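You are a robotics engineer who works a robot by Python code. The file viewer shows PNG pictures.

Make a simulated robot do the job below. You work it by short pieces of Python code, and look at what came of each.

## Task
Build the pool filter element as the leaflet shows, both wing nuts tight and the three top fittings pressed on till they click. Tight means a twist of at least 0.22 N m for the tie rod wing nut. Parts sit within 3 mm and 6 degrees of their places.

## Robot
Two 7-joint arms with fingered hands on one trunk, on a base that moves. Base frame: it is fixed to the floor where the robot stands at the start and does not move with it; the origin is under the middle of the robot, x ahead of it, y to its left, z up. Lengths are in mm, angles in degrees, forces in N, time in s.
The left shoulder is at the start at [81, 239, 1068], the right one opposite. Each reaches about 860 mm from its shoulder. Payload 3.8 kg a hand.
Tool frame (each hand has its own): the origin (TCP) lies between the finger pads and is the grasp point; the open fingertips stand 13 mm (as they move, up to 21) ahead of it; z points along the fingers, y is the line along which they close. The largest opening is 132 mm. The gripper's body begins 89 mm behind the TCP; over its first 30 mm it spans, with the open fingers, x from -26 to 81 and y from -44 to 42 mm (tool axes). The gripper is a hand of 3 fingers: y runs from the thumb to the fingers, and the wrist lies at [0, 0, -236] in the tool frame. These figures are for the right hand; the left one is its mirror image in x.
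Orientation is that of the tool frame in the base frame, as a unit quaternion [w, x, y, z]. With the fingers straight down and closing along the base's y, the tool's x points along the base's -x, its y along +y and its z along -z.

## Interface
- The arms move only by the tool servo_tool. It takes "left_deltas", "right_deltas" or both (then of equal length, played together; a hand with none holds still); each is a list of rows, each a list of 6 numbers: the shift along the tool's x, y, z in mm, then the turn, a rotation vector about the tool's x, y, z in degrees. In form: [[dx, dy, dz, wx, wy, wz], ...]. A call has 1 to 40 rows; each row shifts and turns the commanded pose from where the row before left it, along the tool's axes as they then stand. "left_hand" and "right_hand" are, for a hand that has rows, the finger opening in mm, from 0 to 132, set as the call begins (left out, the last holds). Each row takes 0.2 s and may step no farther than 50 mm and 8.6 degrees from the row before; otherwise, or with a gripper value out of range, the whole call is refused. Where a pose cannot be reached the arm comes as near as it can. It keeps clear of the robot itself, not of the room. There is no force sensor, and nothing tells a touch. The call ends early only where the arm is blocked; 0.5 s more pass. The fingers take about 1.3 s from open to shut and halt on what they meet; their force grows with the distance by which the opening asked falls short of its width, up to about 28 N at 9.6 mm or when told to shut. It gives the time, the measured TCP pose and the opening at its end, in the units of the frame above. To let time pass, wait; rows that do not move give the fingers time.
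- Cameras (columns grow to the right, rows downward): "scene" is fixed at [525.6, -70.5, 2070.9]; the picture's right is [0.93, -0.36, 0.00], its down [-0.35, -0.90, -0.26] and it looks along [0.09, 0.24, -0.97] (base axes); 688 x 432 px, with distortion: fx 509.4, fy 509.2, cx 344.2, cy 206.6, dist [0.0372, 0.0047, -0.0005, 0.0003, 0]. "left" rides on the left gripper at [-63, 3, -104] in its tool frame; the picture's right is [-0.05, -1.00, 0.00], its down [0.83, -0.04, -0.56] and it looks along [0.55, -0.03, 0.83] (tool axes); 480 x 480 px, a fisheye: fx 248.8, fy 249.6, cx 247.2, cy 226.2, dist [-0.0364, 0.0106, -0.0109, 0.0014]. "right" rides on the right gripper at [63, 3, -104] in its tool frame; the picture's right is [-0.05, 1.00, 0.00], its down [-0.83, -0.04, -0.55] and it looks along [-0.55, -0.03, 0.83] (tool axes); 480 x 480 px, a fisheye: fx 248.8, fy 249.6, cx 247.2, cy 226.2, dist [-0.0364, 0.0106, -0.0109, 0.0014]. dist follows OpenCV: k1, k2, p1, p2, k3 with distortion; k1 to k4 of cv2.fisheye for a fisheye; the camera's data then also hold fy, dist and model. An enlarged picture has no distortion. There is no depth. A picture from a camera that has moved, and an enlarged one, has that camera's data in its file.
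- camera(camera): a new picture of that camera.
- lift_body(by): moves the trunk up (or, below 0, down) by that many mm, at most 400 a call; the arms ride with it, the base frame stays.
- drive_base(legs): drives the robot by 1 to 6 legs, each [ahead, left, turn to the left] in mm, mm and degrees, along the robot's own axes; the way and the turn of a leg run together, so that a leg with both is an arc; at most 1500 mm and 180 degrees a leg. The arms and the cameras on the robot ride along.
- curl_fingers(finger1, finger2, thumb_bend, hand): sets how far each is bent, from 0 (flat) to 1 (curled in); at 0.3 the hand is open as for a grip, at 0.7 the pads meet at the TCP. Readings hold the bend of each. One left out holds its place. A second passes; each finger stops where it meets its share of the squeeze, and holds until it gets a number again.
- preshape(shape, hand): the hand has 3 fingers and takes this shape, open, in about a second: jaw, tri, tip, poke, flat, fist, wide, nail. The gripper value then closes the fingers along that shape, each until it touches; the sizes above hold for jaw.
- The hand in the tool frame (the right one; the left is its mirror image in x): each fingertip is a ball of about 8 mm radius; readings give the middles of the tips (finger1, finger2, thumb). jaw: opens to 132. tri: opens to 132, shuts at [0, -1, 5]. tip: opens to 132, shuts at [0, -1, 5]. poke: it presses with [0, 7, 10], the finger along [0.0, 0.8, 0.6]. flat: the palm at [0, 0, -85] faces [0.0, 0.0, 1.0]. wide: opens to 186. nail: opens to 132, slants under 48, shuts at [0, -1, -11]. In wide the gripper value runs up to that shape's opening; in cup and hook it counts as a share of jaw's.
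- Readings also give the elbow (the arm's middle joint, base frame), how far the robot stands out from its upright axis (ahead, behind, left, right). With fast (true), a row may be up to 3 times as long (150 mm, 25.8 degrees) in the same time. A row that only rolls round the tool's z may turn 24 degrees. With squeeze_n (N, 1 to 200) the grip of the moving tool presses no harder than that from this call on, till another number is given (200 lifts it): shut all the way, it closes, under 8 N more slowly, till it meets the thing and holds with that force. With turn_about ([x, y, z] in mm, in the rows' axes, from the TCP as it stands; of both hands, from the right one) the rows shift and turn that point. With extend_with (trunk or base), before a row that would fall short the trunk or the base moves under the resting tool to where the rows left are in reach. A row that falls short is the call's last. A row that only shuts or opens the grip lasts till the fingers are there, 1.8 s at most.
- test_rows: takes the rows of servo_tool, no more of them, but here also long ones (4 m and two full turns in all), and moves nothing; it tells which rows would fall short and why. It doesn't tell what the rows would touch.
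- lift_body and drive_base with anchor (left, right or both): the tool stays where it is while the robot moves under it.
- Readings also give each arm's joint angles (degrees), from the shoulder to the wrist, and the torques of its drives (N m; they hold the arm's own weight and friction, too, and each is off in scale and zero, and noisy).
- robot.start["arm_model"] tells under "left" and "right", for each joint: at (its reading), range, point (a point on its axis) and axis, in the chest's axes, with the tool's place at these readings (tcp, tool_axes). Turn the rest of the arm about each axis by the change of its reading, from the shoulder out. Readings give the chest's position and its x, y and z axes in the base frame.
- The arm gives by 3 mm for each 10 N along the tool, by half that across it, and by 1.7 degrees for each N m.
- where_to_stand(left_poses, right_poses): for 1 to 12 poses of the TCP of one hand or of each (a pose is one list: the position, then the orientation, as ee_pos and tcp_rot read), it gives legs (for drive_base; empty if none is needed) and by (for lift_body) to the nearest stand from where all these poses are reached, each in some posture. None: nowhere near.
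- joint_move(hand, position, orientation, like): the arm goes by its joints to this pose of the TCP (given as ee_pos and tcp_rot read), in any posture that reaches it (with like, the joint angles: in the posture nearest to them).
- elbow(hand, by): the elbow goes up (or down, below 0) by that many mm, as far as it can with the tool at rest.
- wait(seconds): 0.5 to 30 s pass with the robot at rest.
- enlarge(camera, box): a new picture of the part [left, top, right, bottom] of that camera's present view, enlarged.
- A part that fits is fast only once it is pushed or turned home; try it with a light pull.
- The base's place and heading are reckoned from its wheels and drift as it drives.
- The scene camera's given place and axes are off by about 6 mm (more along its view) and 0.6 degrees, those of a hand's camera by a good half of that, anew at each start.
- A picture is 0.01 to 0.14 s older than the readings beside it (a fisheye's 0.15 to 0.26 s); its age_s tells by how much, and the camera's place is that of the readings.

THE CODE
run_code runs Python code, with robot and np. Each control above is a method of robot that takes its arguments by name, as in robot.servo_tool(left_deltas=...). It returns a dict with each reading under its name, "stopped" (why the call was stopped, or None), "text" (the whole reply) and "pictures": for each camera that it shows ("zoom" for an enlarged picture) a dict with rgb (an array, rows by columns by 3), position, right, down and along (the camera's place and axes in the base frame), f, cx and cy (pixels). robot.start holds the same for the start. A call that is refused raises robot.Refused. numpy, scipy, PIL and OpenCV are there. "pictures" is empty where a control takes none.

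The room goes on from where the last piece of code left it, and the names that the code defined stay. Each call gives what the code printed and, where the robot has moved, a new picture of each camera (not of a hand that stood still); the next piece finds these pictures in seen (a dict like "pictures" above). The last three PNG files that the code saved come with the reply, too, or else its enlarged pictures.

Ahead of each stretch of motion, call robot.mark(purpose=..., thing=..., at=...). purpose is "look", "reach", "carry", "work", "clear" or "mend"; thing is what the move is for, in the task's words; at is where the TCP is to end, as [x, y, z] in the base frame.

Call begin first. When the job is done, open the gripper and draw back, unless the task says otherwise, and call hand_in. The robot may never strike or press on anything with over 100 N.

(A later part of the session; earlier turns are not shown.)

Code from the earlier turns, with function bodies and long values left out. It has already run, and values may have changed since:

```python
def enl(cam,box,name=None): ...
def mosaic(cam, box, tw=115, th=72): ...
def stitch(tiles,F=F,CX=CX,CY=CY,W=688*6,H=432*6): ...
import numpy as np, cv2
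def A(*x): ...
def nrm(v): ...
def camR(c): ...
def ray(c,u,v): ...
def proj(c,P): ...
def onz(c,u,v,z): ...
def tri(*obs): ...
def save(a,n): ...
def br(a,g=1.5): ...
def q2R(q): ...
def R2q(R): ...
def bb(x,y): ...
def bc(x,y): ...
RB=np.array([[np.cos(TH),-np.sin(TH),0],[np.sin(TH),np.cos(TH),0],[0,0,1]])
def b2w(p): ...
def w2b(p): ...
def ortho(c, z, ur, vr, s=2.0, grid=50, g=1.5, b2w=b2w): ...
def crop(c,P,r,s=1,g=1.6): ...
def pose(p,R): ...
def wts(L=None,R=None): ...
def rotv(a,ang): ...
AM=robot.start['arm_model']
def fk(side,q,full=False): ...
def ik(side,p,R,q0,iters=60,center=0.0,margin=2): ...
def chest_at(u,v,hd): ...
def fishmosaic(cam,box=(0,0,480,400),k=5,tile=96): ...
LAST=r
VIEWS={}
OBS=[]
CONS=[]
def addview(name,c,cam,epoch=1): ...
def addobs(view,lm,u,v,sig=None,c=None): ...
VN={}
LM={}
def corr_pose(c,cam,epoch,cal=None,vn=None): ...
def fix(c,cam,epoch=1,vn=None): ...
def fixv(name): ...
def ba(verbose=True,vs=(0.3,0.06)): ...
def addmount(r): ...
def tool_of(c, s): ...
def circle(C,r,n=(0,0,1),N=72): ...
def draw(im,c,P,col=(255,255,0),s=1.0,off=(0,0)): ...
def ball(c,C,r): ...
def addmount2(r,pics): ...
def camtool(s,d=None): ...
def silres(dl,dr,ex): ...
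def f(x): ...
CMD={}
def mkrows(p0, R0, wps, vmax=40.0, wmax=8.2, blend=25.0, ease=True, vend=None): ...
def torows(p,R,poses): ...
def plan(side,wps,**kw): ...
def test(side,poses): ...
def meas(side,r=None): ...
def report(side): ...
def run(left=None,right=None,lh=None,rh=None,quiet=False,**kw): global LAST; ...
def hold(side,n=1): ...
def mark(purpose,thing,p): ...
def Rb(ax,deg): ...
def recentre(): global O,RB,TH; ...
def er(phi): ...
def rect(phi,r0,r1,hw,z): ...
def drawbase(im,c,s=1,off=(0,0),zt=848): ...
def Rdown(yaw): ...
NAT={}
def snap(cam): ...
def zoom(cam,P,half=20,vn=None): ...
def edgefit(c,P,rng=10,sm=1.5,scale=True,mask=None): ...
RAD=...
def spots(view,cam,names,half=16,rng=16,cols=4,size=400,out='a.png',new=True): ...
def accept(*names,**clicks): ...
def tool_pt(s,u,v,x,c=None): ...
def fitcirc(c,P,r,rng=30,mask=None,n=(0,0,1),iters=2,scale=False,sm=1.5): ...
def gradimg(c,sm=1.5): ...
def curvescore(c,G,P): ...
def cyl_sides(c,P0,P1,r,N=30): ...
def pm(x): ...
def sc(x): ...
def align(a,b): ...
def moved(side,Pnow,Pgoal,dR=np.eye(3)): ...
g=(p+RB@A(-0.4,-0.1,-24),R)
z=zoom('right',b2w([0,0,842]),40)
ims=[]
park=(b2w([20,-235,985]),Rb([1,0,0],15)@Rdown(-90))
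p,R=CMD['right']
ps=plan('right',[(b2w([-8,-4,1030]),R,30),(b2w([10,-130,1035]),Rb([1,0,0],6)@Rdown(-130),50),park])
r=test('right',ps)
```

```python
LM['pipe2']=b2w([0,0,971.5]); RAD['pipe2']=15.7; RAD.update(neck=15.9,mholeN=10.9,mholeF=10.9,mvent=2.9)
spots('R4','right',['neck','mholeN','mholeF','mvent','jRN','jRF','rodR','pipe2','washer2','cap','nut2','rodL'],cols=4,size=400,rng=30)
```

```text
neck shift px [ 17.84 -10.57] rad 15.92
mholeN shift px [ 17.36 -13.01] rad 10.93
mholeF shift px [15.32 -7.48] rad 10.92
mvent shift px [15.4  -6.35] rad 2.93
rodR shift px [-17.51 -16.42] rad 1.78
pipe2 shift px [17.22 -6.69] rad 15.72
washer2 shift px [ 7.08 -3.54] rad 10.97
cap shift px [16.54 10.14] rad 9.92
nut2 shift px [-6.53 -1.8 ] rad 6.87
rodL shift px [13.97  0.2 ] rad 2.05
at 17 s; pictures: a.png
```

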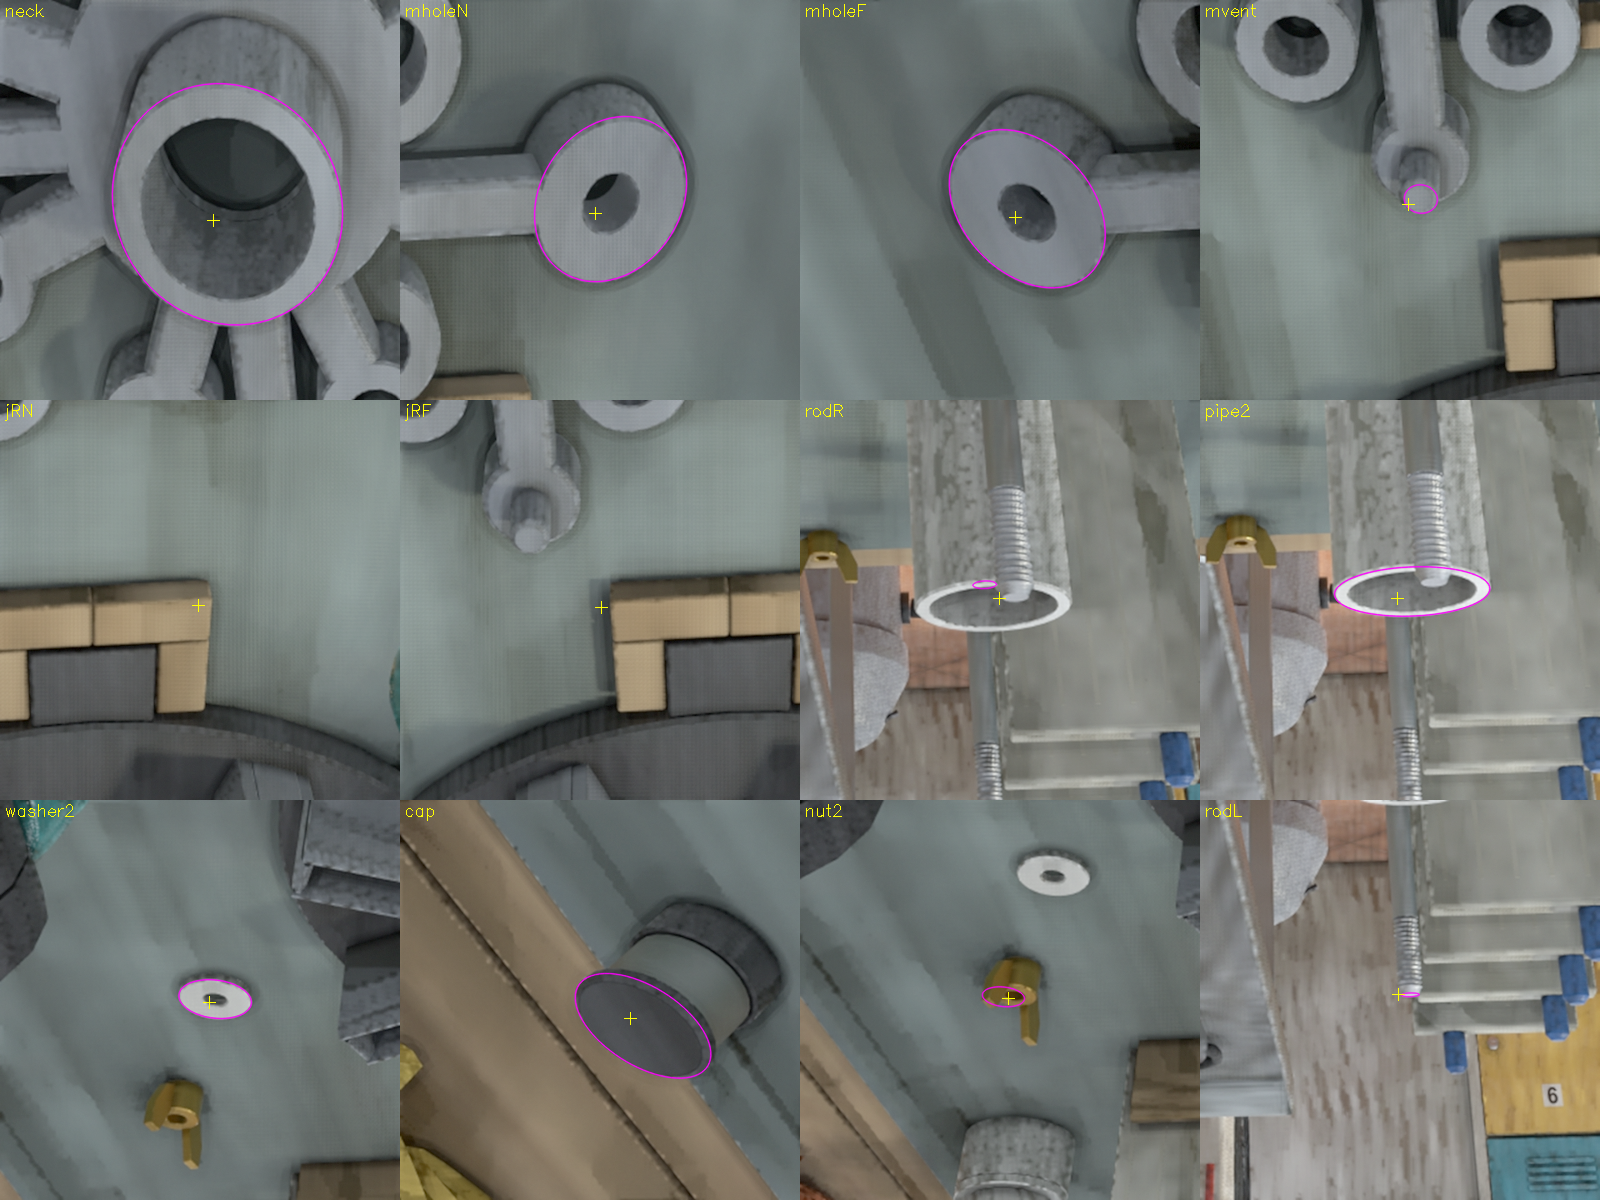

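```python
accept('neck','mholeN','mholeF','mvent','pipe2','washer2','rodL',rodR=(1015,596),jRN=(211,598),jRF=(611,600))
OBS[:]=[(v,k,dc,0.0009 if v=='R4' else sg) for v,k,dc,sg in OBS if not (v=='R0' and k=='jRN')]
snap('scene'); z=zoom('scene',LM['pipe2'],25); zc=fix(z,'scene'); x,rp=edgefit(zc,circle(LM['pipe2'],15.7),20); print(x)
addobs('B','pipe2',*(proj(zc,LM['pipe2'])+x[:2]),sig=0.0004,c=z)
ba(2); recentre(); print(VN); print(camtool('right')[0])
pre=(b2w([113.3,384,1000]),Rdown(180))
ps=plan('left',[(b2w([60,372,1050]),Rdown(180),50),pre])
r=test('left',ps+[(b2w([113.3,384,940]),Rdown(180)),(b2w([113.3,384,1100]),Rdown(180))])
if 'every row is in reach' in r['text']:
    mark('reach','short grid',pre[0]); run(left=ps,lh=36)
```

```text
[-1.37  1.6   0.25]
cost 35.61795104708918 104
scene [-0.28 -0.18 11.62  0.11  0.05 -0.17] +- [2.31 2.24 2.22 0.1  0.11 0.11]
left [-0.45 -0.72 -1.36  0.19  0.1   0.1 ] +- [0.64 0.82 1.16 0.14 0.14 0.1 ]
right [ 2.18  1.68  3.68 -0.25 -0.13 -0.04] +- [0.54 0.77 1.06 0.07 0.08 0.07]
drift [ 2.21  0.46 -0.63] [0.83 0.86 0.09]
rodR [ -0.75 -80.66 993.66] [0.52 0.5  1.29]
washer1 [  2.9  226.3  813.94] [0.64 0.8  1.43]
nut1 [ 58.2  404.11 822.43] [0.82 1.16 1.57]
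nut2 [171.88 124.43 822.43] [0.63 0.97 1.56]
blue [ -15.9  -334.33  861.97] [1.02 0.94 1.75]
neck [  35.24 -237.68  854.82] [0.57 0.55 1.35]
mvent [  35.47 -167.73  838.26] [0.56 0.59 1.41]
jRN [ -24.24 -139.18  817.93] [0.58 0.53 1.34]
jRF [  22.85 -139.17  817.85] [0.55 0.53 1.34]
jLN [-24.14 137.63 817.94] [0.57 0.72 1.36]
jLF [ 23.15 138.   817.93] [0.56 0.73 1.36]
A4 [-62.35 191.69 963.19] [0.55 0.68 1.32]
A3 [-62.15 255.63 963.07] [0.57 0.7  1.34]
A2 [-61.74 319.7  963.22] [0.62 0.74 1.35]
A1 [-28.29 383.48 963.28] [0.68 0.85 1.35]
B1 [107.69 382.97 963.14] [0.89 1.33 1.35]
B2 [131.11 319.51 963.18] [0.82 1.2  1.35]
B4 [131.04 191.21 963.18] [0.86 1.02 1.35]
matNL [-152.89  425.52  813.13] [1.12 1.25 2.19]
cap [ 231.26 -202.19  833.96] [1.29 0.63 2.07]
pipe [ 198.85 -150.59  960.5 ] [0.74 0.56 1.41]
oring [211.68 -37.51 815.25] [0.64 0.65 1.52]
washer2 [145.89  66.13 813.96] [0.54 0.68 1.42]
mholeF [ 115.02 -238.32  827.04] [0.58 0.57 1.36]
rodL [ -0.41  79.1  993.73] [0.48 0.59 1.3 ]
socket [ -0.66  -0.82 839.14] [0.51 0.52 1.5 ]
mholeN [ -44.44 -237.09  826.9 ] [0.63 0.56 1.35]
pipe2 [ -1.06  -0.67 970.73] [0.56 0.7  1.36]
[543.88 148.9    0.  ] 22.16206851391225
{'R0': array([ 0.51,  0.14, -0.22,  0.01,  0.05,  0.02]), 'L0': array([ 0.51, -0.21,  0.35,  0.  , -0.  ,  0.01]), 'R1': array([-0.01, -0.42, -1.18, -0.02, -0.01,  0.  ]), 'L1': array([-0.45,  0.27, -0.02,  0.  ,  0.01, -0.  ]), 'R2': array([-0.4 , -1.29,  0.6 ,  0.04, -0.04, -0.02]), 'R3': array([-0.28,  1.22,  0.21, -0.03, -0.01, -0.02]), 'R4': array([-0.54,  0.25,  0.14, -0.01, -0.03,  0.02])}
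[  59.64    5.07 -101.51]
left 10 every row is in reach | left fingertips at the last pose, as now bent (base frame): [[486.0, 621.0, 1095.0], [464.0, 611.0, 1095.0], [531.0, 478.0, 1096.0]]
t 19.1 rows 8
left at [112.75 384.91 999.9 ] err [-0.55  0.91 -0.1 ] rot [0.02 0.11 0.1 ] grip 35.7
   q [-14.7, 140.8, 38.0, 80.4, -49.4, 82.3, -72.5] tq [11.26, 4.25, 4.46, -3.69, -0.15, -0.13, 0.02] tips [[-12.3, 22.8, 3.9], [11.9, 23.4, 3.4], [0.5, -25.8, 3.3]]
at 19 s; pictures: scene, left, 244_zoom.png
```

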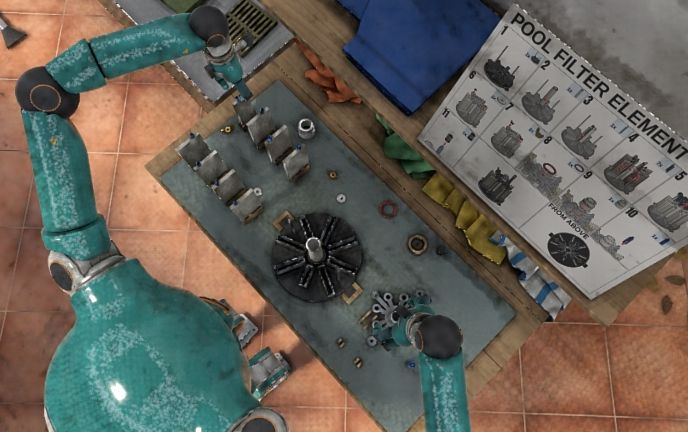

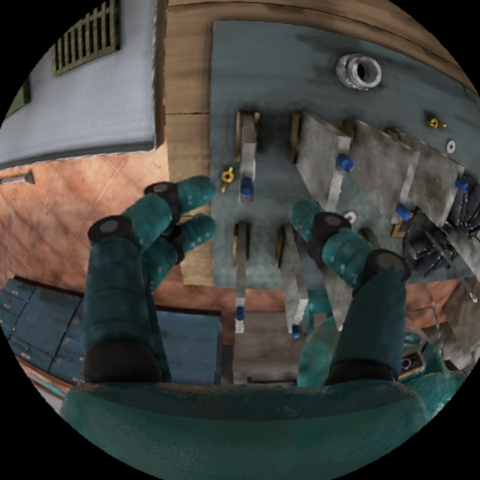

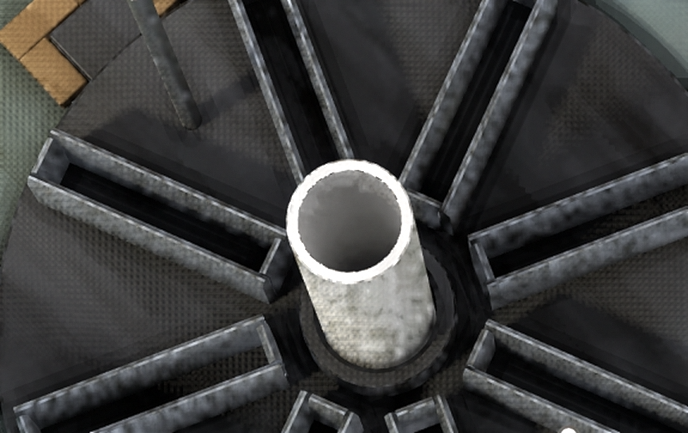

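```python
LM['B3']=b2w([97.3,256,963.2]); LM['union']=b2w([210,264,855])
for k in ('A1','A2','A3','A4','B1','B2','B3','B4'): RAD[k]=2.2
RAD['union']=17; RAD.update(washer1=10.9,washer2=10.9)
spots('L2','left',['B1','B2','B3','B4','A1','A2','nut1','nut2','washer2','washer1','union','jLF'],cols=4,size=400,rng=24)
```

```text
B1 shift px [-7.83 -4.95] rad 2.27
B2 shift px [-6.21  4.49] rad 2.5
B3 shift px [-11.89  -0.4 ] rad 2.46
B4 shift px [-5.08  0.21] rad 2.33
A1 shift px [ 1.15 -5.49] rad 2.37
A2 shift px [-0.81 -4.31] rad 2.37
nut1 shift px [-1.59 -7.59] rad 6.94
nut2 shift px [-6.76 -2.88] rad 6.96
washer2 shift px [-4.03 -3.62] rad 10.89
washer1 shift px [-2.87 -6.06] rad 10.49
union shift px [-15.75  22.74] rad 17.36
at 19 s; pictures: a.png
```

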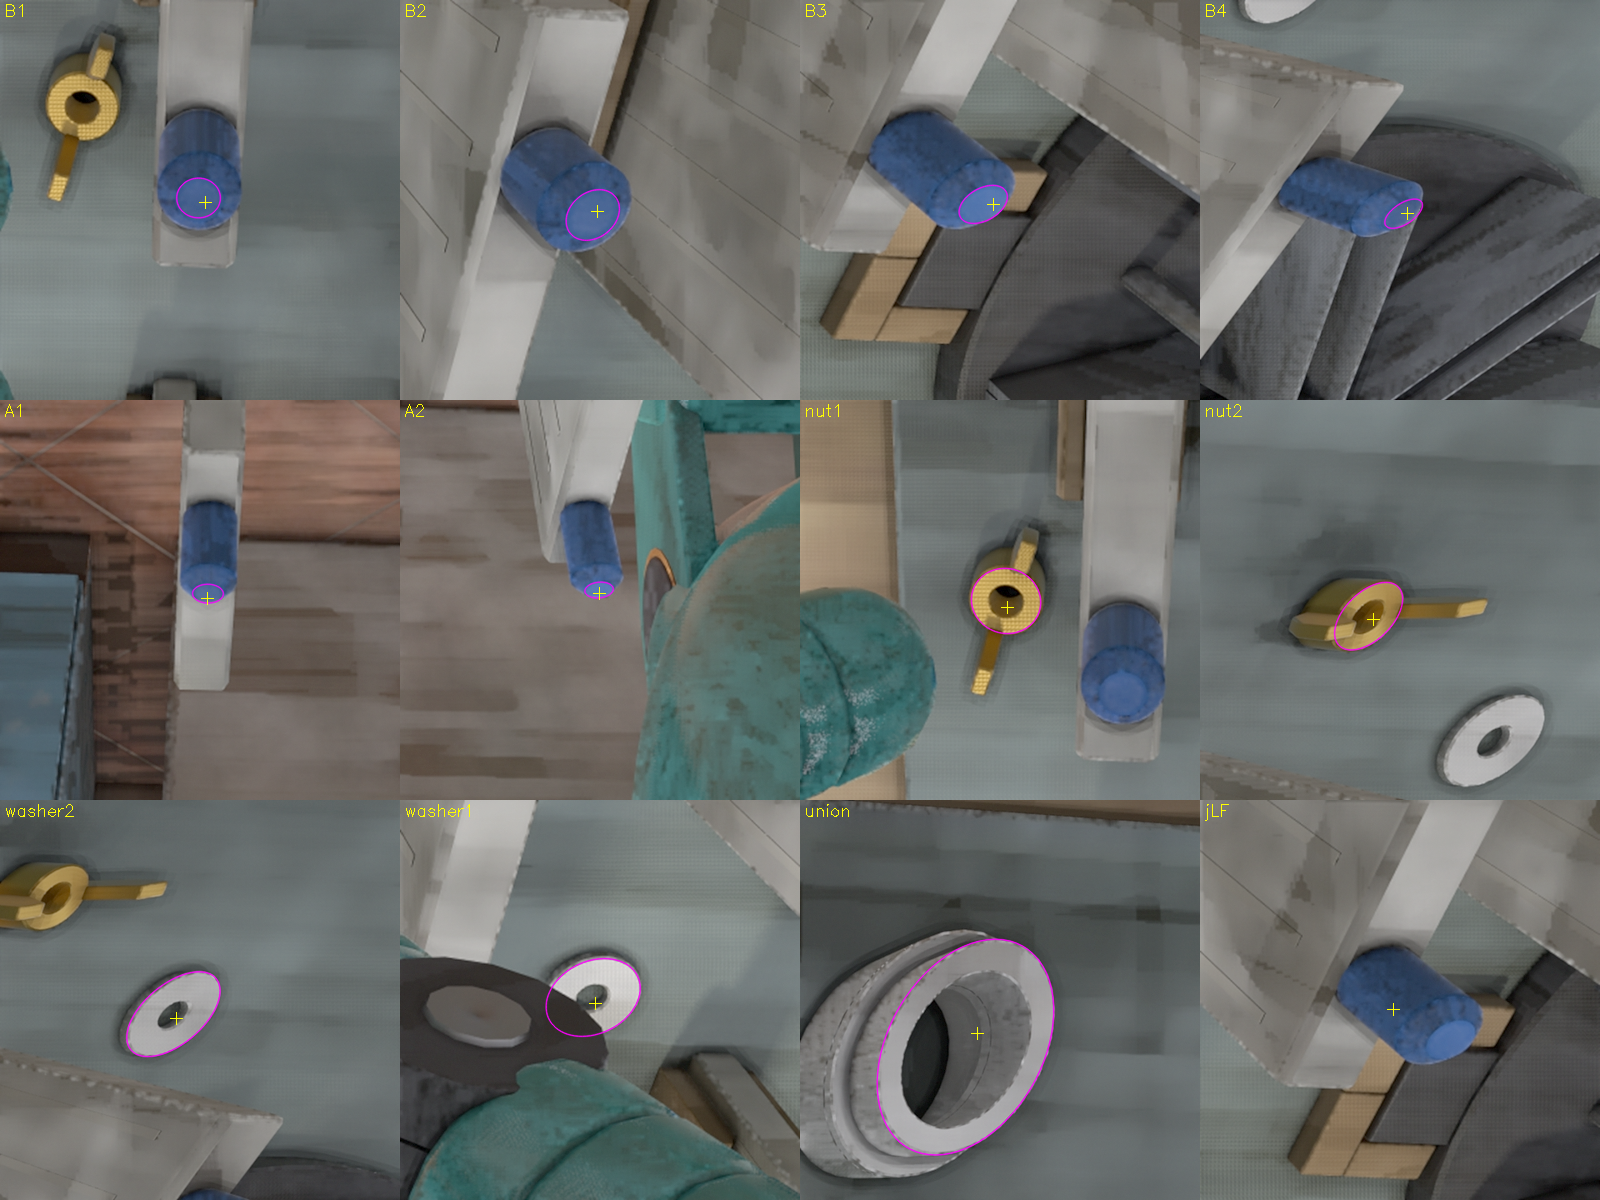

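```python
accept('B1','B2','B3','B4','A1','A2','nut1','nut2','washer2','washer1','union')
OBS[:]=[(v,k,dc,0.0009 if v=='L2' else sg) for v,k,dc,sg in OBS]
addobs('B','B3',616+1000,374+450)
c=fixv('B'); u0=A(836+1000,296+450); P=onz(c,*u0,854); cc=dict(c); x0,y0=int(u0[0]-150),int(u0[1]-150); cc['rgb']=c['rgb'][y0:y0+300,x0:x0+300]; cc['cx']-=x0; cc['cy']-=y0
x,rp=edgefit(cc,circle(P,17.3),4,sm=1); print(x); addobs('B','union',*(u0+x[:2]),sig=0.0005)
CONS[0]=lambda L:[(L[k][2]-L['A4'][2])/0.2 for k in ('A3','A2','A1','B1','B2','B3','B4')]
ba(2); recentre()
GH=138.; GT=5.; NH=13.
def gridmodel(N,out,w,up=A(0,0,1)):
    # N nipple top centre, out: unit outward direction, returns dict of edges
    out=nrm(out-up*(out@up)); n=np.cross(up,out); top=N-up*NH
    C=lambda a,b,c_: top+out*(-16+a*w)+n*GT*b-up*GH*c_
    E={}
    for b in (1,-1):
        for a in (0,1): E['v',a,b]=np.linspace(C(a,b,0),C(a,b,1),30)
        for c_ in (0,1): E['h',b,c_]=np.linspace(C(0,b,c_),C(1,b,c_),20)
    for a in (0,1):
        for c_ in (0,1): E['t',a,c_]=np.linspace(C(a,1,c_),C(a,-1,c_),8)
    E['nt']=circle(N,2.35,up); E['nb']=circle(top,4.5,up)
    return E
GRIDS=dict(B1=(0,44),B2=(180,66),B3=(0,66),B4=(180,66),A1=(180,66),A2=(0,66),A3=(0,66),A4=(0,66))
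ims=[]
for box in ([215,95,315,215],[280,95,400,215]):
    z=fix(robot.enlarge(camera='left',box=box)['pictures']['zoom'],'left',vn=VN['L2']); im=cv2.resize(br(z['rgb']),None,fx=2,fy=2,interpolation=cv2.INTER_CUBIC)
    for k in ('B1','B2'):
        for e in gridmodel(LM[k],RB@er(GRIDS[k][0]),GRIDS[k][1]).values(): draw(im,z,e,s=2)
    ims.append(im)
save(np.hstack(ims),'a.png')
c=fixv('R0'); im=cv2.resize(br(c['rgb'][680:1120,2040:2400]),None,fx=3,fy=3,interpolation=cv2.INTER_CUBIC)
for e in gridmodel(LM['A4'],RB@er(0),66).values(): draw(im,c,e,s=3,off=(2040,680))
save(im,'b.png')
```

```text
[-2.    2.56  0.64]
cost 38.99596433102783 117
scene [-0.49 -0.43 11.41  0.1   0.05 -0.18] +- [2.22 2.2  2.03 0.1  0.11 0.1 ]
left [-0.33 -0.86 -1.61  0.12  0.06  0.09] +- [0.58 0.78 1.12 0.09 0.11 0.08]
right [ 2.27  1.67  3.7  -0.23 -0.14 -0.04] +- [0.52 0.77 1.06 0.07 0.07 0.07]
drift [ 2.08  0.5  -0.63] [0.8  0.82 0.08]
rodR [ -0.14 -79.79 993.47] [0.51 0.48 1.28]
washer1 [  3.29 227.28 813.29] [0.53 0.62 1.35]
nut1 [ 58.69 405.41 821.55] [0.63 0.75 1.36]
nut2 [172.46 125.88 821.6 ] [0.54 0.65 1.35]
blue [ -15.03 -333.62  861.67] [1.   0.94 1.72]
neck [  36.03 -236.87  854.52] [0.56 0.55 1.32]
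mvent [  36.18 -166.88  837.94] [0.55 0.58 1.38]
jRN [ -23.61 -138.4   817.63] [0.56 0.52 1.3 ]
jRF [  23.51 -138.33  817.53] [0.54 0.52 1.31]
jLN [-23.84 138.56 817.65] [0.53 0.62 1.33]
jLF [ 23.48 138.99 817.64] [0.52 0.63 1.33]
A4 [-62.07 192.47 963.24] [0.51 0.6  1.29]
A3 [-61.91 256.38 963.17] [0.52 0.61 1.3 ]
A2 [-61.56 320.45 963.29] [0.54 0.62 1.3 ]
A1 [-28.12 384.19 963.29] [0.58 0.66 1.29]
B1 [108.   384.51 963.17] [0.55 0.65 1.3 ]
B2 [130.79 320.55 963.24] [0.51 0.64 1.3 ]
B4 [131.14 192.14 963.24] [0.5  0.71 1.3 ]
matNL [-152.97  426.43  813.09] [1.02 1.1  2.12]
cap [ 232.14 -201.16  833.54] [1.27 0.62 2.04]
pipe [ 199.63 -149.54  960.21] [0.71 0.54 1.39]
oring [212.37 -36.41 814.79] [0.59 0.61 1.47]
washer2 [146.48  67.3  813.33] [0.49 0.57 1.34]
mholeF [ 115.87 -237.43  826.71] [0.56 0.57 1.33]
rodL [  0.02  80.05 993.53] [0.45 0.53 1.29]
socket [ -0.16   0.08 838.85] [0.49 0.48 1.48]
mholeN [ -43.71 -236.38  826.59] [0.6  0.55 1.32]
pipe2 [ -0.56   0.25 970.48] [0.54 0.67 1.34]
B3 [ 96.99 256.59 963.24] [0.5  0.67 1.3 ]
union [207.07 264.02 852.56] [0.64 0.73 1.64]
[543.77 148.99   0.  ] 22.158535029022058
at 19 s; pictures: a.png, b.png
```

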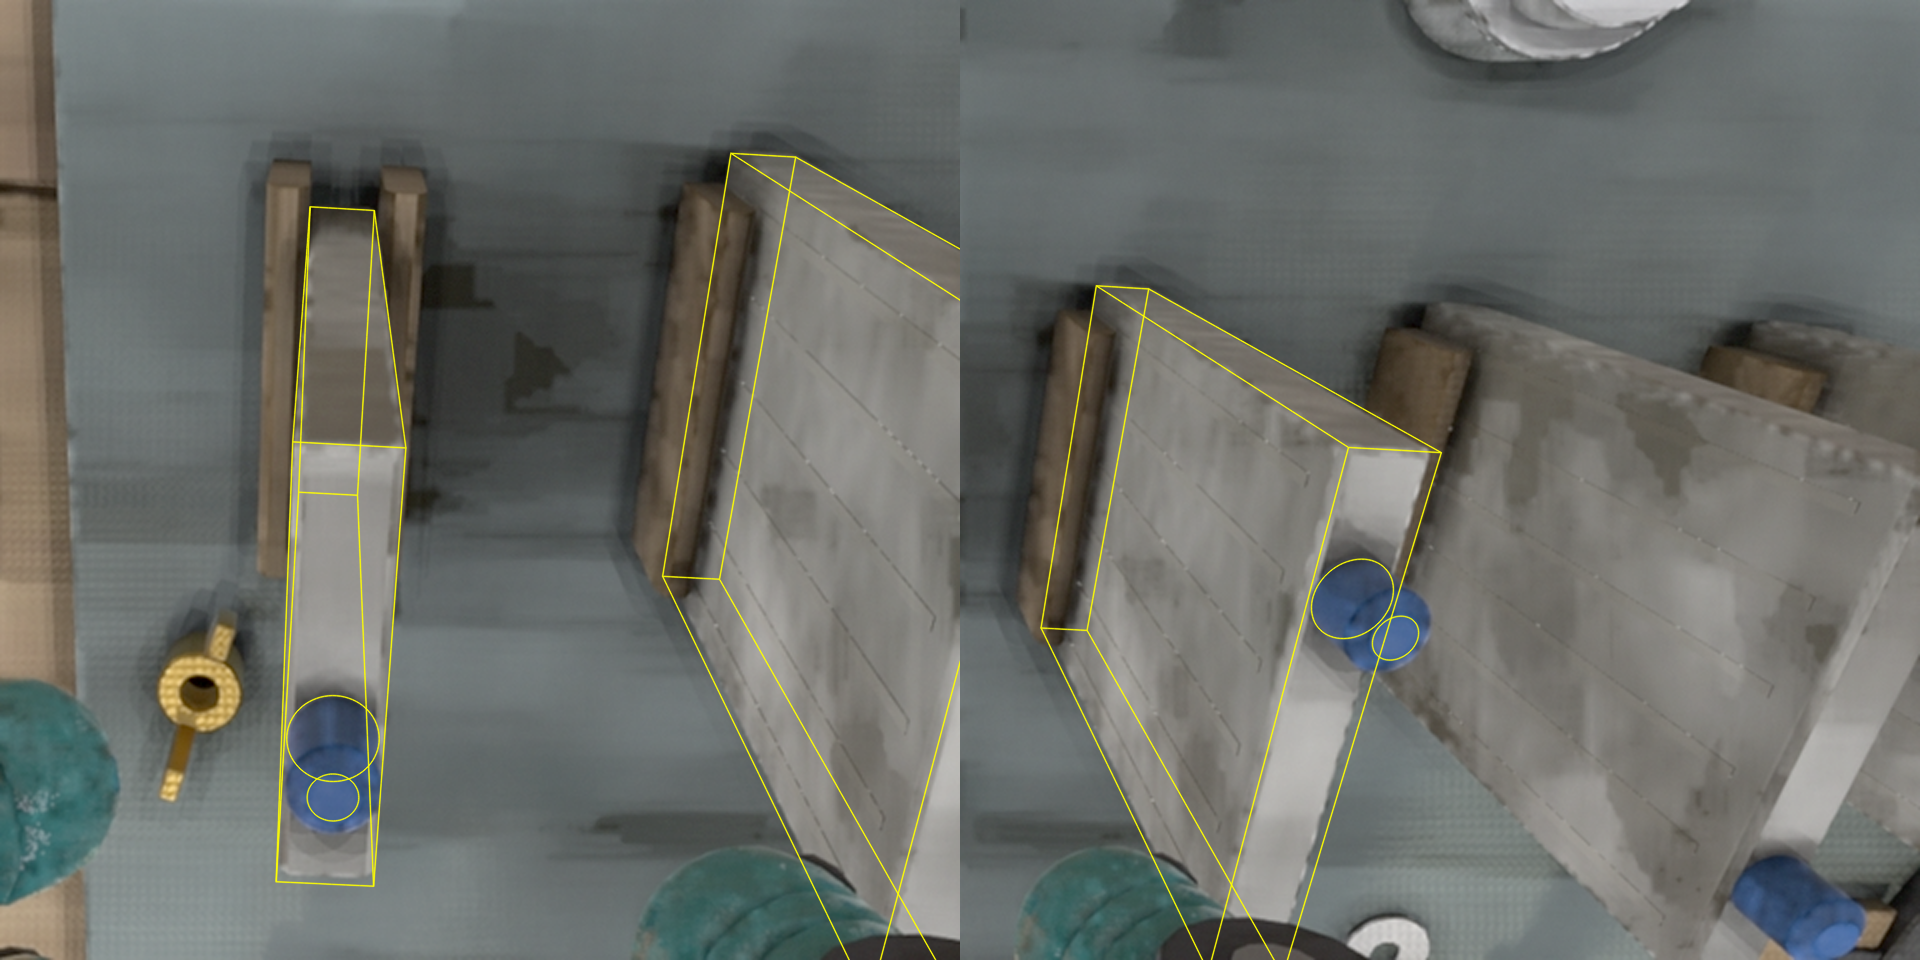

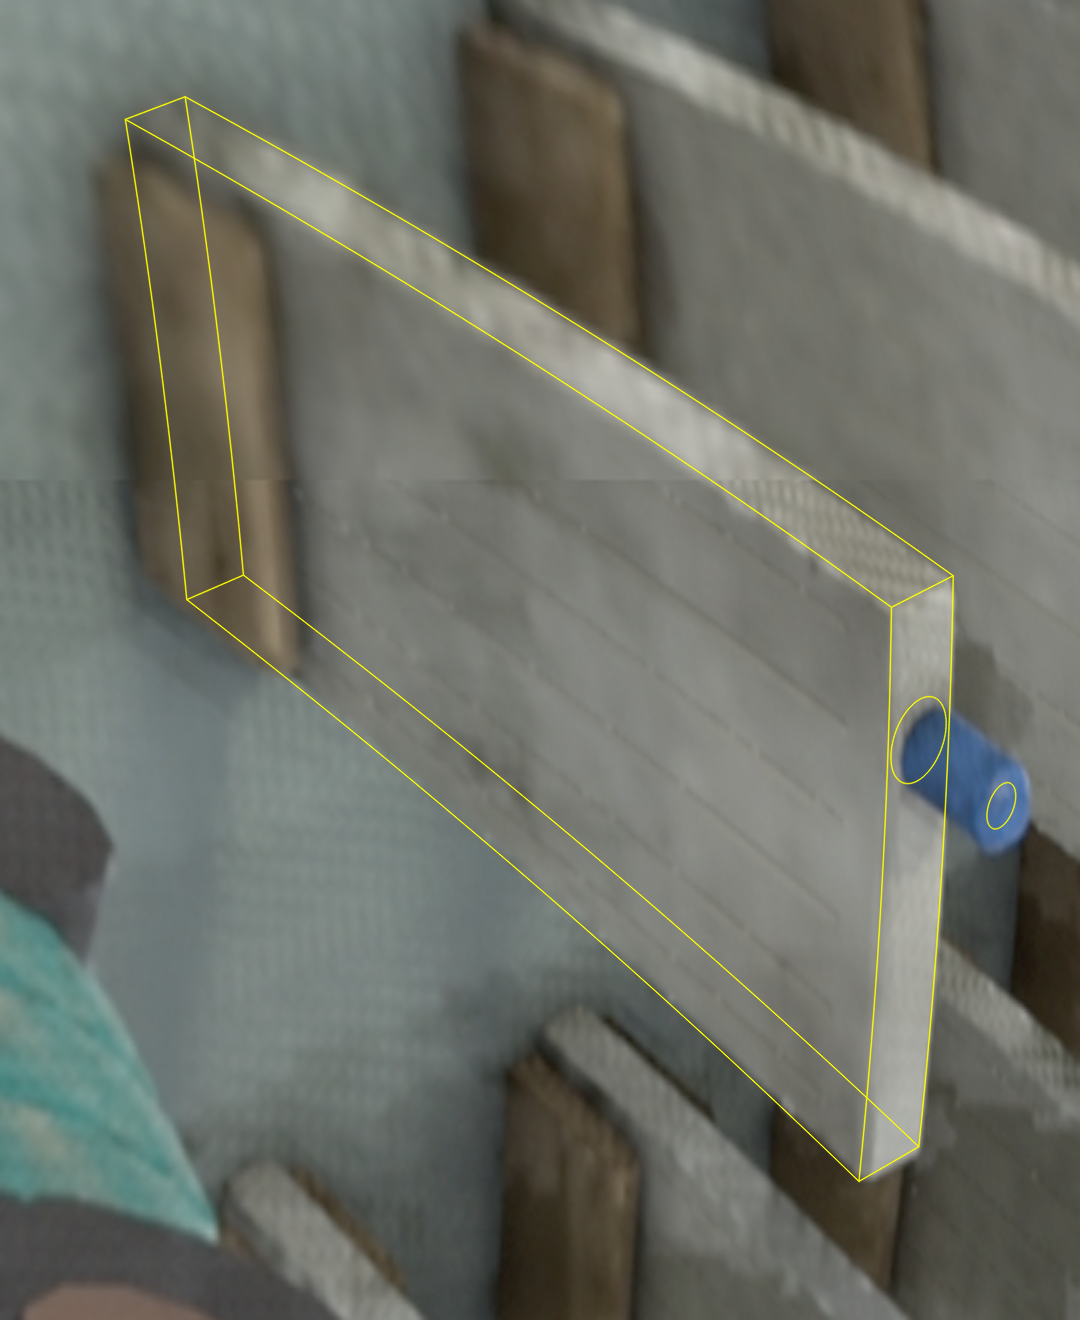

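```python
GH=140.; NH=12.
print(w2b(tool_of(fixv('L2')|{'position':VIEWS['L2']['c']['position']},'left')[0]),w2b(CMD['left'][0]),VN['L2'])
g=(b2w([114,384.7,940]),Rdown(180))
mark('reach','short grid',g[0])
run(left=plan('left',[g],vmax=24))
run(left=hold('left'),lh=0,squeeze_n=20)
```

```text
[111.57 384.08 999.53] [ 113.34  383.88 1000.  ] [ 0.03  0.21 -0.3  -0.02  0.    0.02]
t 20.3 rows 4
left at [113.97 384.52 939.3 ] err [-0.03 -0.18 -0.7 ] rot [-0.09  0.13  0.1 ] grip 35.7
   q [-19.9, 140.5, 36.3, 85.1, -50.9, 73.2, -71.1] tq [11.37, 3.77, 4.7, -3.38, -0.15, -0.1, 0.02] tips [[-11.7, 25.5, 6.3], [12.1, 26.0, 6.0], [-0.3, -26.6, 4.0]]
t 22.1 rows 1
left at [113.86 384.78 939.5 ] err [-0.14  0.08 -0.5 ] rot [0.  0.  0.1] grip 6.5
   q [-19.8, 140.4, 36.3, 85.1, -51.0, 73.2, -71.1] tq [11.16, 4.44, 4.93, -3.73, 0.0, -0.06, 0.0] tips [[-11.6, 9.1, 4.9], [11.4, 9.2, 4.8], [0.2, -11.9, 3.4]]
at 22 s; pictures: scene, left
```

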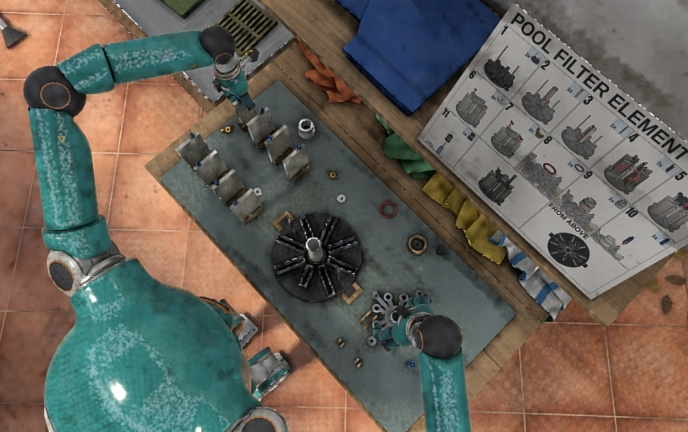

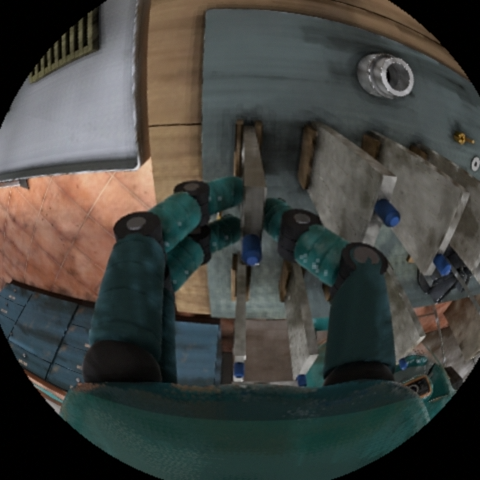

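```python
def RL(kappa): return Rdown(kappa+180)
HELD={}
def take(k,side='left'):
    p,R=CMD[side]; HELD.clear(); HELD.update(name=k,N=R.T@(LM[k]-p),out=R.T@(RB@er(GRIDS[k][0])),up=R.T@A(0,0,1),w=GRIDS[k][1])
def slotpose(phi,dz,side='left'):
    # tool pose that puts the held grid dz above its seat
    Rg=np.stack([HELD['out'],np.cross(HELD['up'],HELD['out']),HELD['up']],1)
    R=RB@np.stack([er(phi),er(phi+90),A(0,0,1)],1)@Rg.T
    return b2w(er(phi)*49+A(0,0,973.3+dz))-R@HELD['N'],R
take('B1'); hov=slotpose(-157.5,38); print(w2b(hov[0]))
p,R=CMD['left']
wps=[(p+A(0,0,45),R,15),(b2w([112,382,1112]),RL(-20),18),(b2w([-50,175,1112]),RL(-85),50),(b2w([-90,50,1070]),RL(-130),50),(hov[0]+A(0,0,35)+RB@er(-157.5)*5,hov[1],25),hov]
ps=plan('left',wps,vmax=42)
for q,Q in ps: print(w2b(q),end=' ')
r=test('left',ps+[slotpose(-157.5,0)])
```

```text
[-50.66 -21.32 988.13]
[114.   384.7  960.86] [ 113.72  384.33 1002.58] [ 113.07  383.44 1044.29] [ 112.41  382.55 1086.  ] [ 102.84  370.29 1111.85] [  82.59  344.42 1112.  ] [  62.29  318.48 1112.  ] [  41.99  292.54 1112.  ] [  21.69  266.6  1112.  ] [   1.38  240.66 1112.  ] [ -18.92  214.72 1112.  ] [ -36.71  189.41 1110.54] [ -50.18  165.2  1106.56] [ -60.27  141.85 1100.62] [ -67.88  119.13 1093.23] [ -75.12   96.5  1085.62] [ -80.64   73.97 1077.4 ] [ -82.     51.65 1067.7 ] [ -78.64   29.59 1056.29] [ -70.      7.81 1043.  ] [ -59.49  -13.8  1027.45] [ -52.57  -22.11 1002.59] [-50.66 -21.32 988.13] left 24 left hand would fall short: row 15, 16, 17, 18, 19, 20, 21 (row 15: joint 2 at its end (1 is at the shoulder); short by 22.0 mm and 7.0 degrees; another posture of the arm reaches the last pose; with extend_with the robot looks for a place from which the rows are in reach) | left fingertips at the last pose, as now bent (base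 frame): [[501.0, 96.0, 945.0], [518.0, 112.0, 945.0], [495.0, 119.0, 947.0]]
at 22 s; pictures: scene
```

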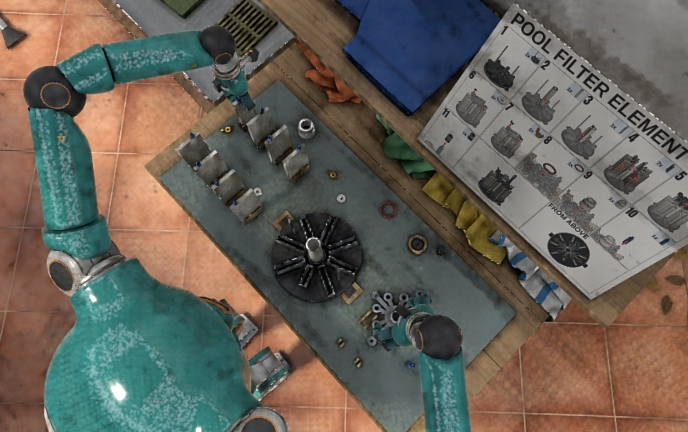

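```python
def chest(): return A(LAST['chest position']),A(LAST['chest axes']).T
def nullcurve(side,q,steps=200,st=3.0):
    p,R=fk(side,q); rng=A(AM[side]['range']); out=[]
    for sg in (-1,1):
        qq=A(q).copy(); prev=None; br_=[]
        for i in range(steps):
            P,Rr,pts_,axs=fk(side,qq,True); J=np.vstack([np.cross(axs,P-pts_).T,300*axs.T]); n=np.linalg.svd(J)[2][-1]
            n=n*sg*np.sign(n[0]) if prev is None else n*np.sign(n@prev); prev=n
            qq,e=ik(side,p,R,qq+n*st,iters=6,margin=-30)
            if np.any(qq<rng[:,0]) or np.any(qq>rng[:,1]): break
            br_.append(qq.copy())
        out=br_[::-1]+[A(q)] if sg<0 else out+br_
    return out
cp,ca=chest(); print(LAST['left_elbow'],w2b(LAST['left_elbow']),cp)
for q in nullcurve('left',LAST['left_joint angles'],st=4)[::5]: print(np.round(q),w2b(cp+ca@fk('left',q,True)[2][3]))
```

```text
[215.7, 506.0, 1245.1] [-169.19  454.38 1245.1 ] [ 198.5   25.2 1074. ]
[-65. 133. 102.  84. -78.  93. -62.] [-161.12  500.23 1153.71]
[-54. 132.  87.  84. -73.  89. -63.] [-163.88  495.83 1173.31]
[-43. 133.  71.  84. -67.  85. -64.] [-166.08  489.08 1192.7 ]
[-33. 135.  57.  84. -61.  80. -66.] [-167.73  479.09 1213.14]
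[-23. 139.  42.  85. -54.  75. -69.] [-168.59  464.17 1235.46]
[-16. 144.  28.  85. -46.  70. -74.] [-168.02  442.3  1259.13]
at 22 s; pictures: none, as the robot has not moved
```

```python
def toc(p,R): cp,ca=chest(); return ca.T@(p-cp),ca.T@R
def fkw(side,q): cp,ca=chest(); P,R=fk(side,q); return cp+ca@P,ca@R
def follow(side,q,poses):
    for p,R in poses: q,e=ik(side,*toc(p,R),q,iters=15)
    return q,e
q0=A(LAST['left_joint angles'])
lift=[(p+A(0,0,45),R,15),(b2w([108,382,1095]),RL(-15),18),(b2w([30,370,1125]),RL(-35))]
ps=plan('left',lift,vmax=42); test('left',ps)
q1,e=follow('left',q0,ps); print(q1,e)
for end in [((-85,20,1090),-150),((-80,-25,1075),-157.5)]:
    q2,e=ik('left',*toc(b2w(end[0]),RL(end[1])),[140,50,-70,110,-55,100,-140],center=8); print(end,q2,e)
    for t in np.linspace(0,1,11):
        P,Q=fkw('left',q1+(q2-q1)*t); print(round(t,1),w2b(P),'bottom',w2b(P+Q[:,2]*129),'z',RB.T@Q[:,2])
```

```text
left 8 every row is in reach | left fingertips at the last pose, as now bent (base frame): [[445.0, 509.0, 1120.0], [421.0, 515.0, 1120.0], [428.0, 492.0, 1122.0]]
[  4.18 133.07  44.71  86.25 -51.17 104.05 -97.73] 4.855859929762613e-07
((-85, 20, 1090), -150) [ 141.53   46.56  -62.25  109.94  -54.7   101.2  -137.85] 2.533006346461532e-13
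0.0 [  30.    370.04 1125.02] bottom [ 30.   370.04 996.02] z [ 0. -0. -1.]
0.1 [  14.4   405.33 1126.37] bottom [ 22.92 391.02 998.45] z [ 0.07 -0.11 -0.99]
0.2 [   7.71  418.81 1112.31] bottom [ 21.27 387.8  987.82] z [ 0.11 -0.24 -0.97]
0.3 [  11.91  407.36 1092.43] bottom [ 26.01 359.57 973.43] z [ 0.11 -0.37 -0.92]
0.4 [  23.13  371.27 1076.32] bottom [ 32.67 309.4  963.52] z [ 0.07 -0.48 -0.87]
0.5 [  33.42  314.7  1070.05] bottom [ 33.98 244.21 962.01] z [ 0.   -0.55 -0.84]
0.6 [  34.2   245.21 1074.28] bottom [ 23.71 173.71 967.42] z [-0.08 -0.55 -0.83]
0.7 [  19.93  172.37 1084.61] bottom [  0.14 108.46 974.31] z [-0.15 -0.5  -0.86]
0.8 [  -9.33  105.85 1094.02] bottom [-32.34  57.74 976.56] z [-0.18 -0.37 -0.91]
0.9 [ -47.58   53.51 1096.45] bottom [-64.34  27.63 971.19] z [-0.13 -0.2  -0.97]
1.0 [ -85.01   20.01 1090.  ] bottom [-85.01  20.   961.  ] z [ 0. -0. -1.]
((-80, -25, 1075), -157.5) [ 140.92   38.45  -63.37  104.54  -58.88  100.28 -144.05] 1.4102008941019628e-13
0.0 [  30.    370.04 1125.02] bottom [ 30.   370.04 996.02] z [ 0. -0. -1.]
0.1 [  16.34  410.41 1124.42] bottom [ 25.56 394.67 996.71] z [ 0.07 -0.12 -0.99]
0.2 [  12.48  426.47 1106.55] bottom [ 27.1  392.64 982.93] z [ 0.11 -0.26 -0.96]
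0.3 [  20.91  414.24 1082.44] bottom [ 35.88 362.42 965.25] z [ 0.12 -0.4  -0.91]
0.4 [  37.15  373.74 1063.2 ] bottom [ 46.76 307.04 953.2 ] z [ 0.07 -0.52 -0.85]
0.5 [  51.81  309.63 1055.87] bottom [ 51.13 234.08 951.3 ] z [-0.01 -0.59 -0.81]
0.6 [  54.72  230.58 1061.01] bottom [ 41.55 154.44 957.7 ] z [-0.1  -0.59 -0.8 ]
0.7 [  39.39  147.69 1073.12] bottom [ 15.86  80.17 965.74] z [-0.18 -0.52 -0.83]
0.8 [   6.1    72.15 1083.59] bottom [-20.75  21.81 967.88] z [-0.21 -0.39 -0.9 ]
0.9 [ -37.73   12.9  1084.98] bottom [-57.08 -13.85 960.28] z [-0.15 -0.21 -0.97]
1.0 [ -80.01  -24.99 1075.  ] bottom [-80.01 -25.   946.  ] z [ 0. -0. -1.]
at 22 s; pictures: scene
```

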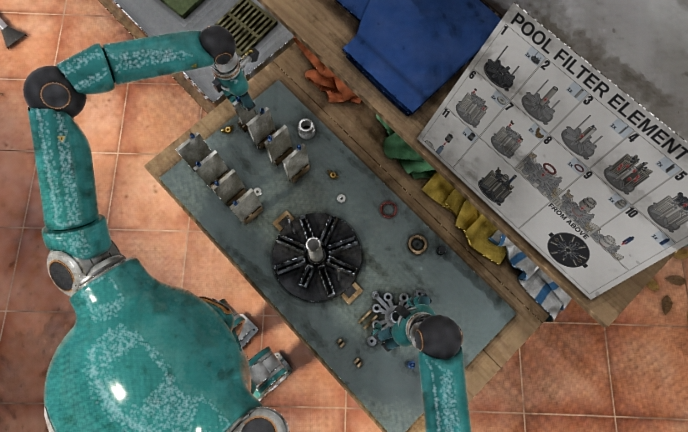

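```python
for S_,E_ in [(((0,375,1150),-40),((-90,170,1150),-100)),(((-40,370,1150),-50),((-95,150,1150),-110)),(((-60,370,1140),-50),((-95,130,1140),-120))]:
    lift=[(p+A(0,0,45),R,15),(b2w([108,382,1115]),RL(-15),30),(b2w(S_[0]),RL(S_[1]))]
    ps=plan('left',lift,vmax=42); test('left',ps)
    q1,e=follow('left',q0,ps); print(q1,e)
    q2,e=ik('left',*toc(b2w(E_[0]),RL(E_[1])),[140,50,-70,110,-55,100,-140],center=8)
    nc=nullcurve('left',q2,st=4); print([np.round(q) for q in nc[::6]])
    print(E_,q2,e)
    for t in np.linspace(0,1,7):
        P,Q=fkw('left',q1+(q2-q1)*t); print(round(t,1),w2b(P),'bottom',w2b(P+Q[:,2]*129),'z',RB.T@Q[:,2])
```

```text
left 9 every row is in reach | left fingertips at the last pose, as now bent (base frame): [[416.0, 501.0, 1145.0], [393.0, 509.0, 1145.0], [398.0, 485.0, 1147.0]]
[   9.66  130.13   46.     88.07  -51.17  110.09 -100.14] 4.174863521129875e-07
[array([139.,  71., -52., 115., -44., 115., -99.]), array([ 151.,   75.,  -69.,  115.,  -42.,  108., -106.]), array([ 165.,   77.,  -86.,  115.,  -40.,  102., -113.])]
((-90, 170, 1150), -100) [ 146.91   73.89  -62.97  115.04  -42.91  110.13 -103.66] 3.2524921282295744e-13
0.0 [   0.    375.04 1150.01] bottom [   0.    375.04 1021.01] z [ 0. -0. -1.]
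0.2 [ -25.04  402.67 1148.88] bottom [ -16.78  384.84 1021.38] z [ 0.06 -0.14 -0.99]
0.3 [ -31.65  392.71 1132.43] bottom [ -22.38  355.37 1009.3 ] z [ 0.07 -0.29 -0.95]
0.5 [ -28.18  347.11 1122.22] bottom [ -25.62  297.09 1003.33] z [ 0.02 -0.39 -0.92]
0.7 [ -32.44  280.62 1126.72] bottom [ -39.58  231.96 1007.46] z [-0.06 -0.38 -0.92]
0.8 [ -54.85  215.13 1139.26] bottom [ -65.3   184.31 1014.44] z [-0.08 -0.24 -0.97]
1.0 [ -90.    170.02 1150.  ] bottom [ -90.    170.02 1021.  ] z [ 0. -0. -1.]
left 10 every row is in reach | left fingertips at the last pose, as now bent (base frame): [[381.0, 479.0, 1145.0], [360.0, 491.0, 1145.0], [361.0, 466.0, 1147.0]]
[  16.25  124.58   46.82   96.51  -50.38  113.   -102.94] 5.201563598244576
[array([ 139.,   67.,  -51.,  114.,  -44.,  114., -105.]), array([ 151.,   72.,  -68.,  115.,  -42.,  107., -113.]), array([ 164.,   74.,  -85.,  115.,  -39.,  101., -120.])]
((-95, 150, 1150), -110) [ 146.9    70.25  -61.82  114.68  -42.81  109.22 -110.22] 1.2091806036678258e-13
0.0 [ -37.43  368.1  1150.06] bottom [ -36.03  367.04 1021.07] z [ 0.01 -0.01 -1.  ]
0.2 [ -48.98  384.82 1141.53] bottom [ -41.39  364.02 1014.44] z [ 0.06 -0.16 -0.99]
0.3 [ -45.97  367.56 1126.83] bottom [ -38.98  327.88 1004.28] z [ 0.05 -0.31 -0.95]
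0.5 [ -38.74  319.96 1121.34] bottom [ -38.96  269.66 1002.55] z [-0.   -0.39 -0.92]
0.7 [ -42.26  255.75 1128.59] bottom [ -51.22  208.59 1008.85] z [-0.07 -0.37 -0.93]
0.8 [ -63.25  193.69 1140.94] bottom [ -74.09  164.51 1015.75] z [-0.08 -0.23 -0.97]
1.0 [ -95.    150.02 1150.  ] bottom [ -95.    150.02 1021.  ] z [ 0. -0. -1.]
left 10 every row is in reach | left fingertips at the last pose, as now bent (base frame): [[362.0, 472.0, 1135.0], [341.0, 483.0, 1135.0], [342.0, 459.0, 1137.0]]
[ 21.22 120.81  44.86 102.08 -50.01 113.   -99.16] 12.5913153422501
[array([ 136.,   62.,  -48.,  115.,  -46.,  114., -110.]), array([ 148.,   68.,  -64.,  115.,  -44.,  106., -119.]), array([ 161.,   70.,  -81.,  115.,  -41.,  100., -126.])]
((-95, 130, 1140), -120) [ 145.7    66.76  -61.19  115.09  -44.17  107.43 -117.43] 3.5964456808756917e-13
0.0 [ -54.11  364.94 1140.28] bottom [ -50.89  362.16 1011.35] z [ 0.02 -0.02 -1.  ]
0.2 [ -57.12  372.86 1128.65] bottom [ -49.37  349.25 1002.07] z [ 0.06 -0.18 -0.98]
0.3 [ -48.81  348.89 1115.83] bottom [-43.06 307.01 993.95] z [ 0.04 -0.32 -0.94]
0.5 [ -40.3   298.01 1113.36] bottom [-42.33 247.   994.88] z [-0.02 -0.4  -0.92]
0.7 [ -44.43  233.63 1121.84] bottom [ -54.76  186.99 1002.01] z [-0.08 -0.36 -0.93]
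0.8 [ -65.31  172.82 1133.18] bottom [ -76.67  144.43 1007.85] z [-0.09 -0.22 -0.97]
1.0 [ -95.    130.02 1140.  ] bottom [ -95.    130.02 1011.  ] z [ 0. -0. -1.]
at 22 s; pictures: scene
```

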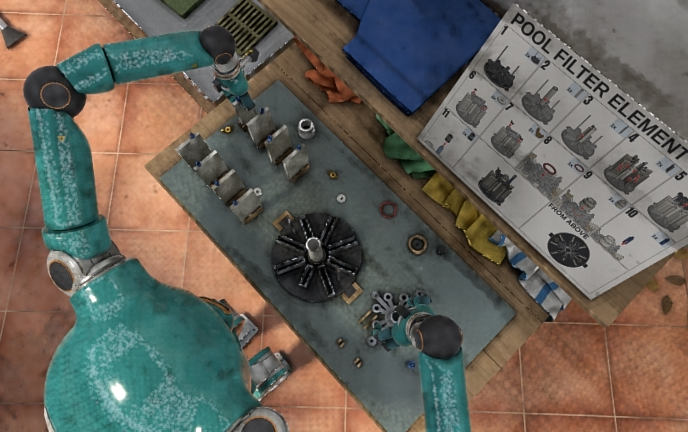

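```python
lift=[(p+A(0,0,45),R,15),(b2w([108,382,1115]),RL(-15),30),(b2w([0,375,1150]),RL(-40))]
mark('carry','short grid',hov[0])
run(left=plan('left',lift,vmax=42))
E_=(b2w([-90,150,1150]),RL(-110))
if LAST['left_grip_width']>4:
    r=robot.joint_move(hand='left',position=[float(x) for x in E_[0]],orientation=R2q(E_[1]),like=[147,70,-63,114,-43,109,-110])
    LAST=r; CMD['left']=E_; print(r['stopped'],r['time']); report('left')
    wps=[(b2w([-92,45,1085]),RL(-140),50),(hov[0]+A(0,0,35)+RB@er(-157.5)*5,hov[1],25),hov]
    ps=plan('left',wps,vmax=42); r=test('left',ps+[slotpose(-157.5,0)])
```

```text
t 24.2 rows 9
left at [  -1.98  375.27 1149.1 ] err [-1.98  0.27 -0.9 ] rot [-0.12 -0.2  -0.1 ] grip 6.4
   q [9.3, 129.5, 47.1, 88.6, -51.6, 110.2, -99.6] tq [6.51, 9.0, 4.68, -3.52, 0.03, 0.02, -0.02] tips [[-11.6, 9.1, 4.9], [11.4, 9.2, 4.8], [0.2, -11.9, 3.4]]
Traceback (most recent call last):
  File "code48", line 7, in <module>
    r=robot.joint_move(hand='left',position=[float(x) for x in E_[0]],orientation=R2q(E_[1]),like=[147,70,-63,114,-43,109,-110])
Refused: it found no way there; nothing moved
at 24 s; pictures: scene, left
```

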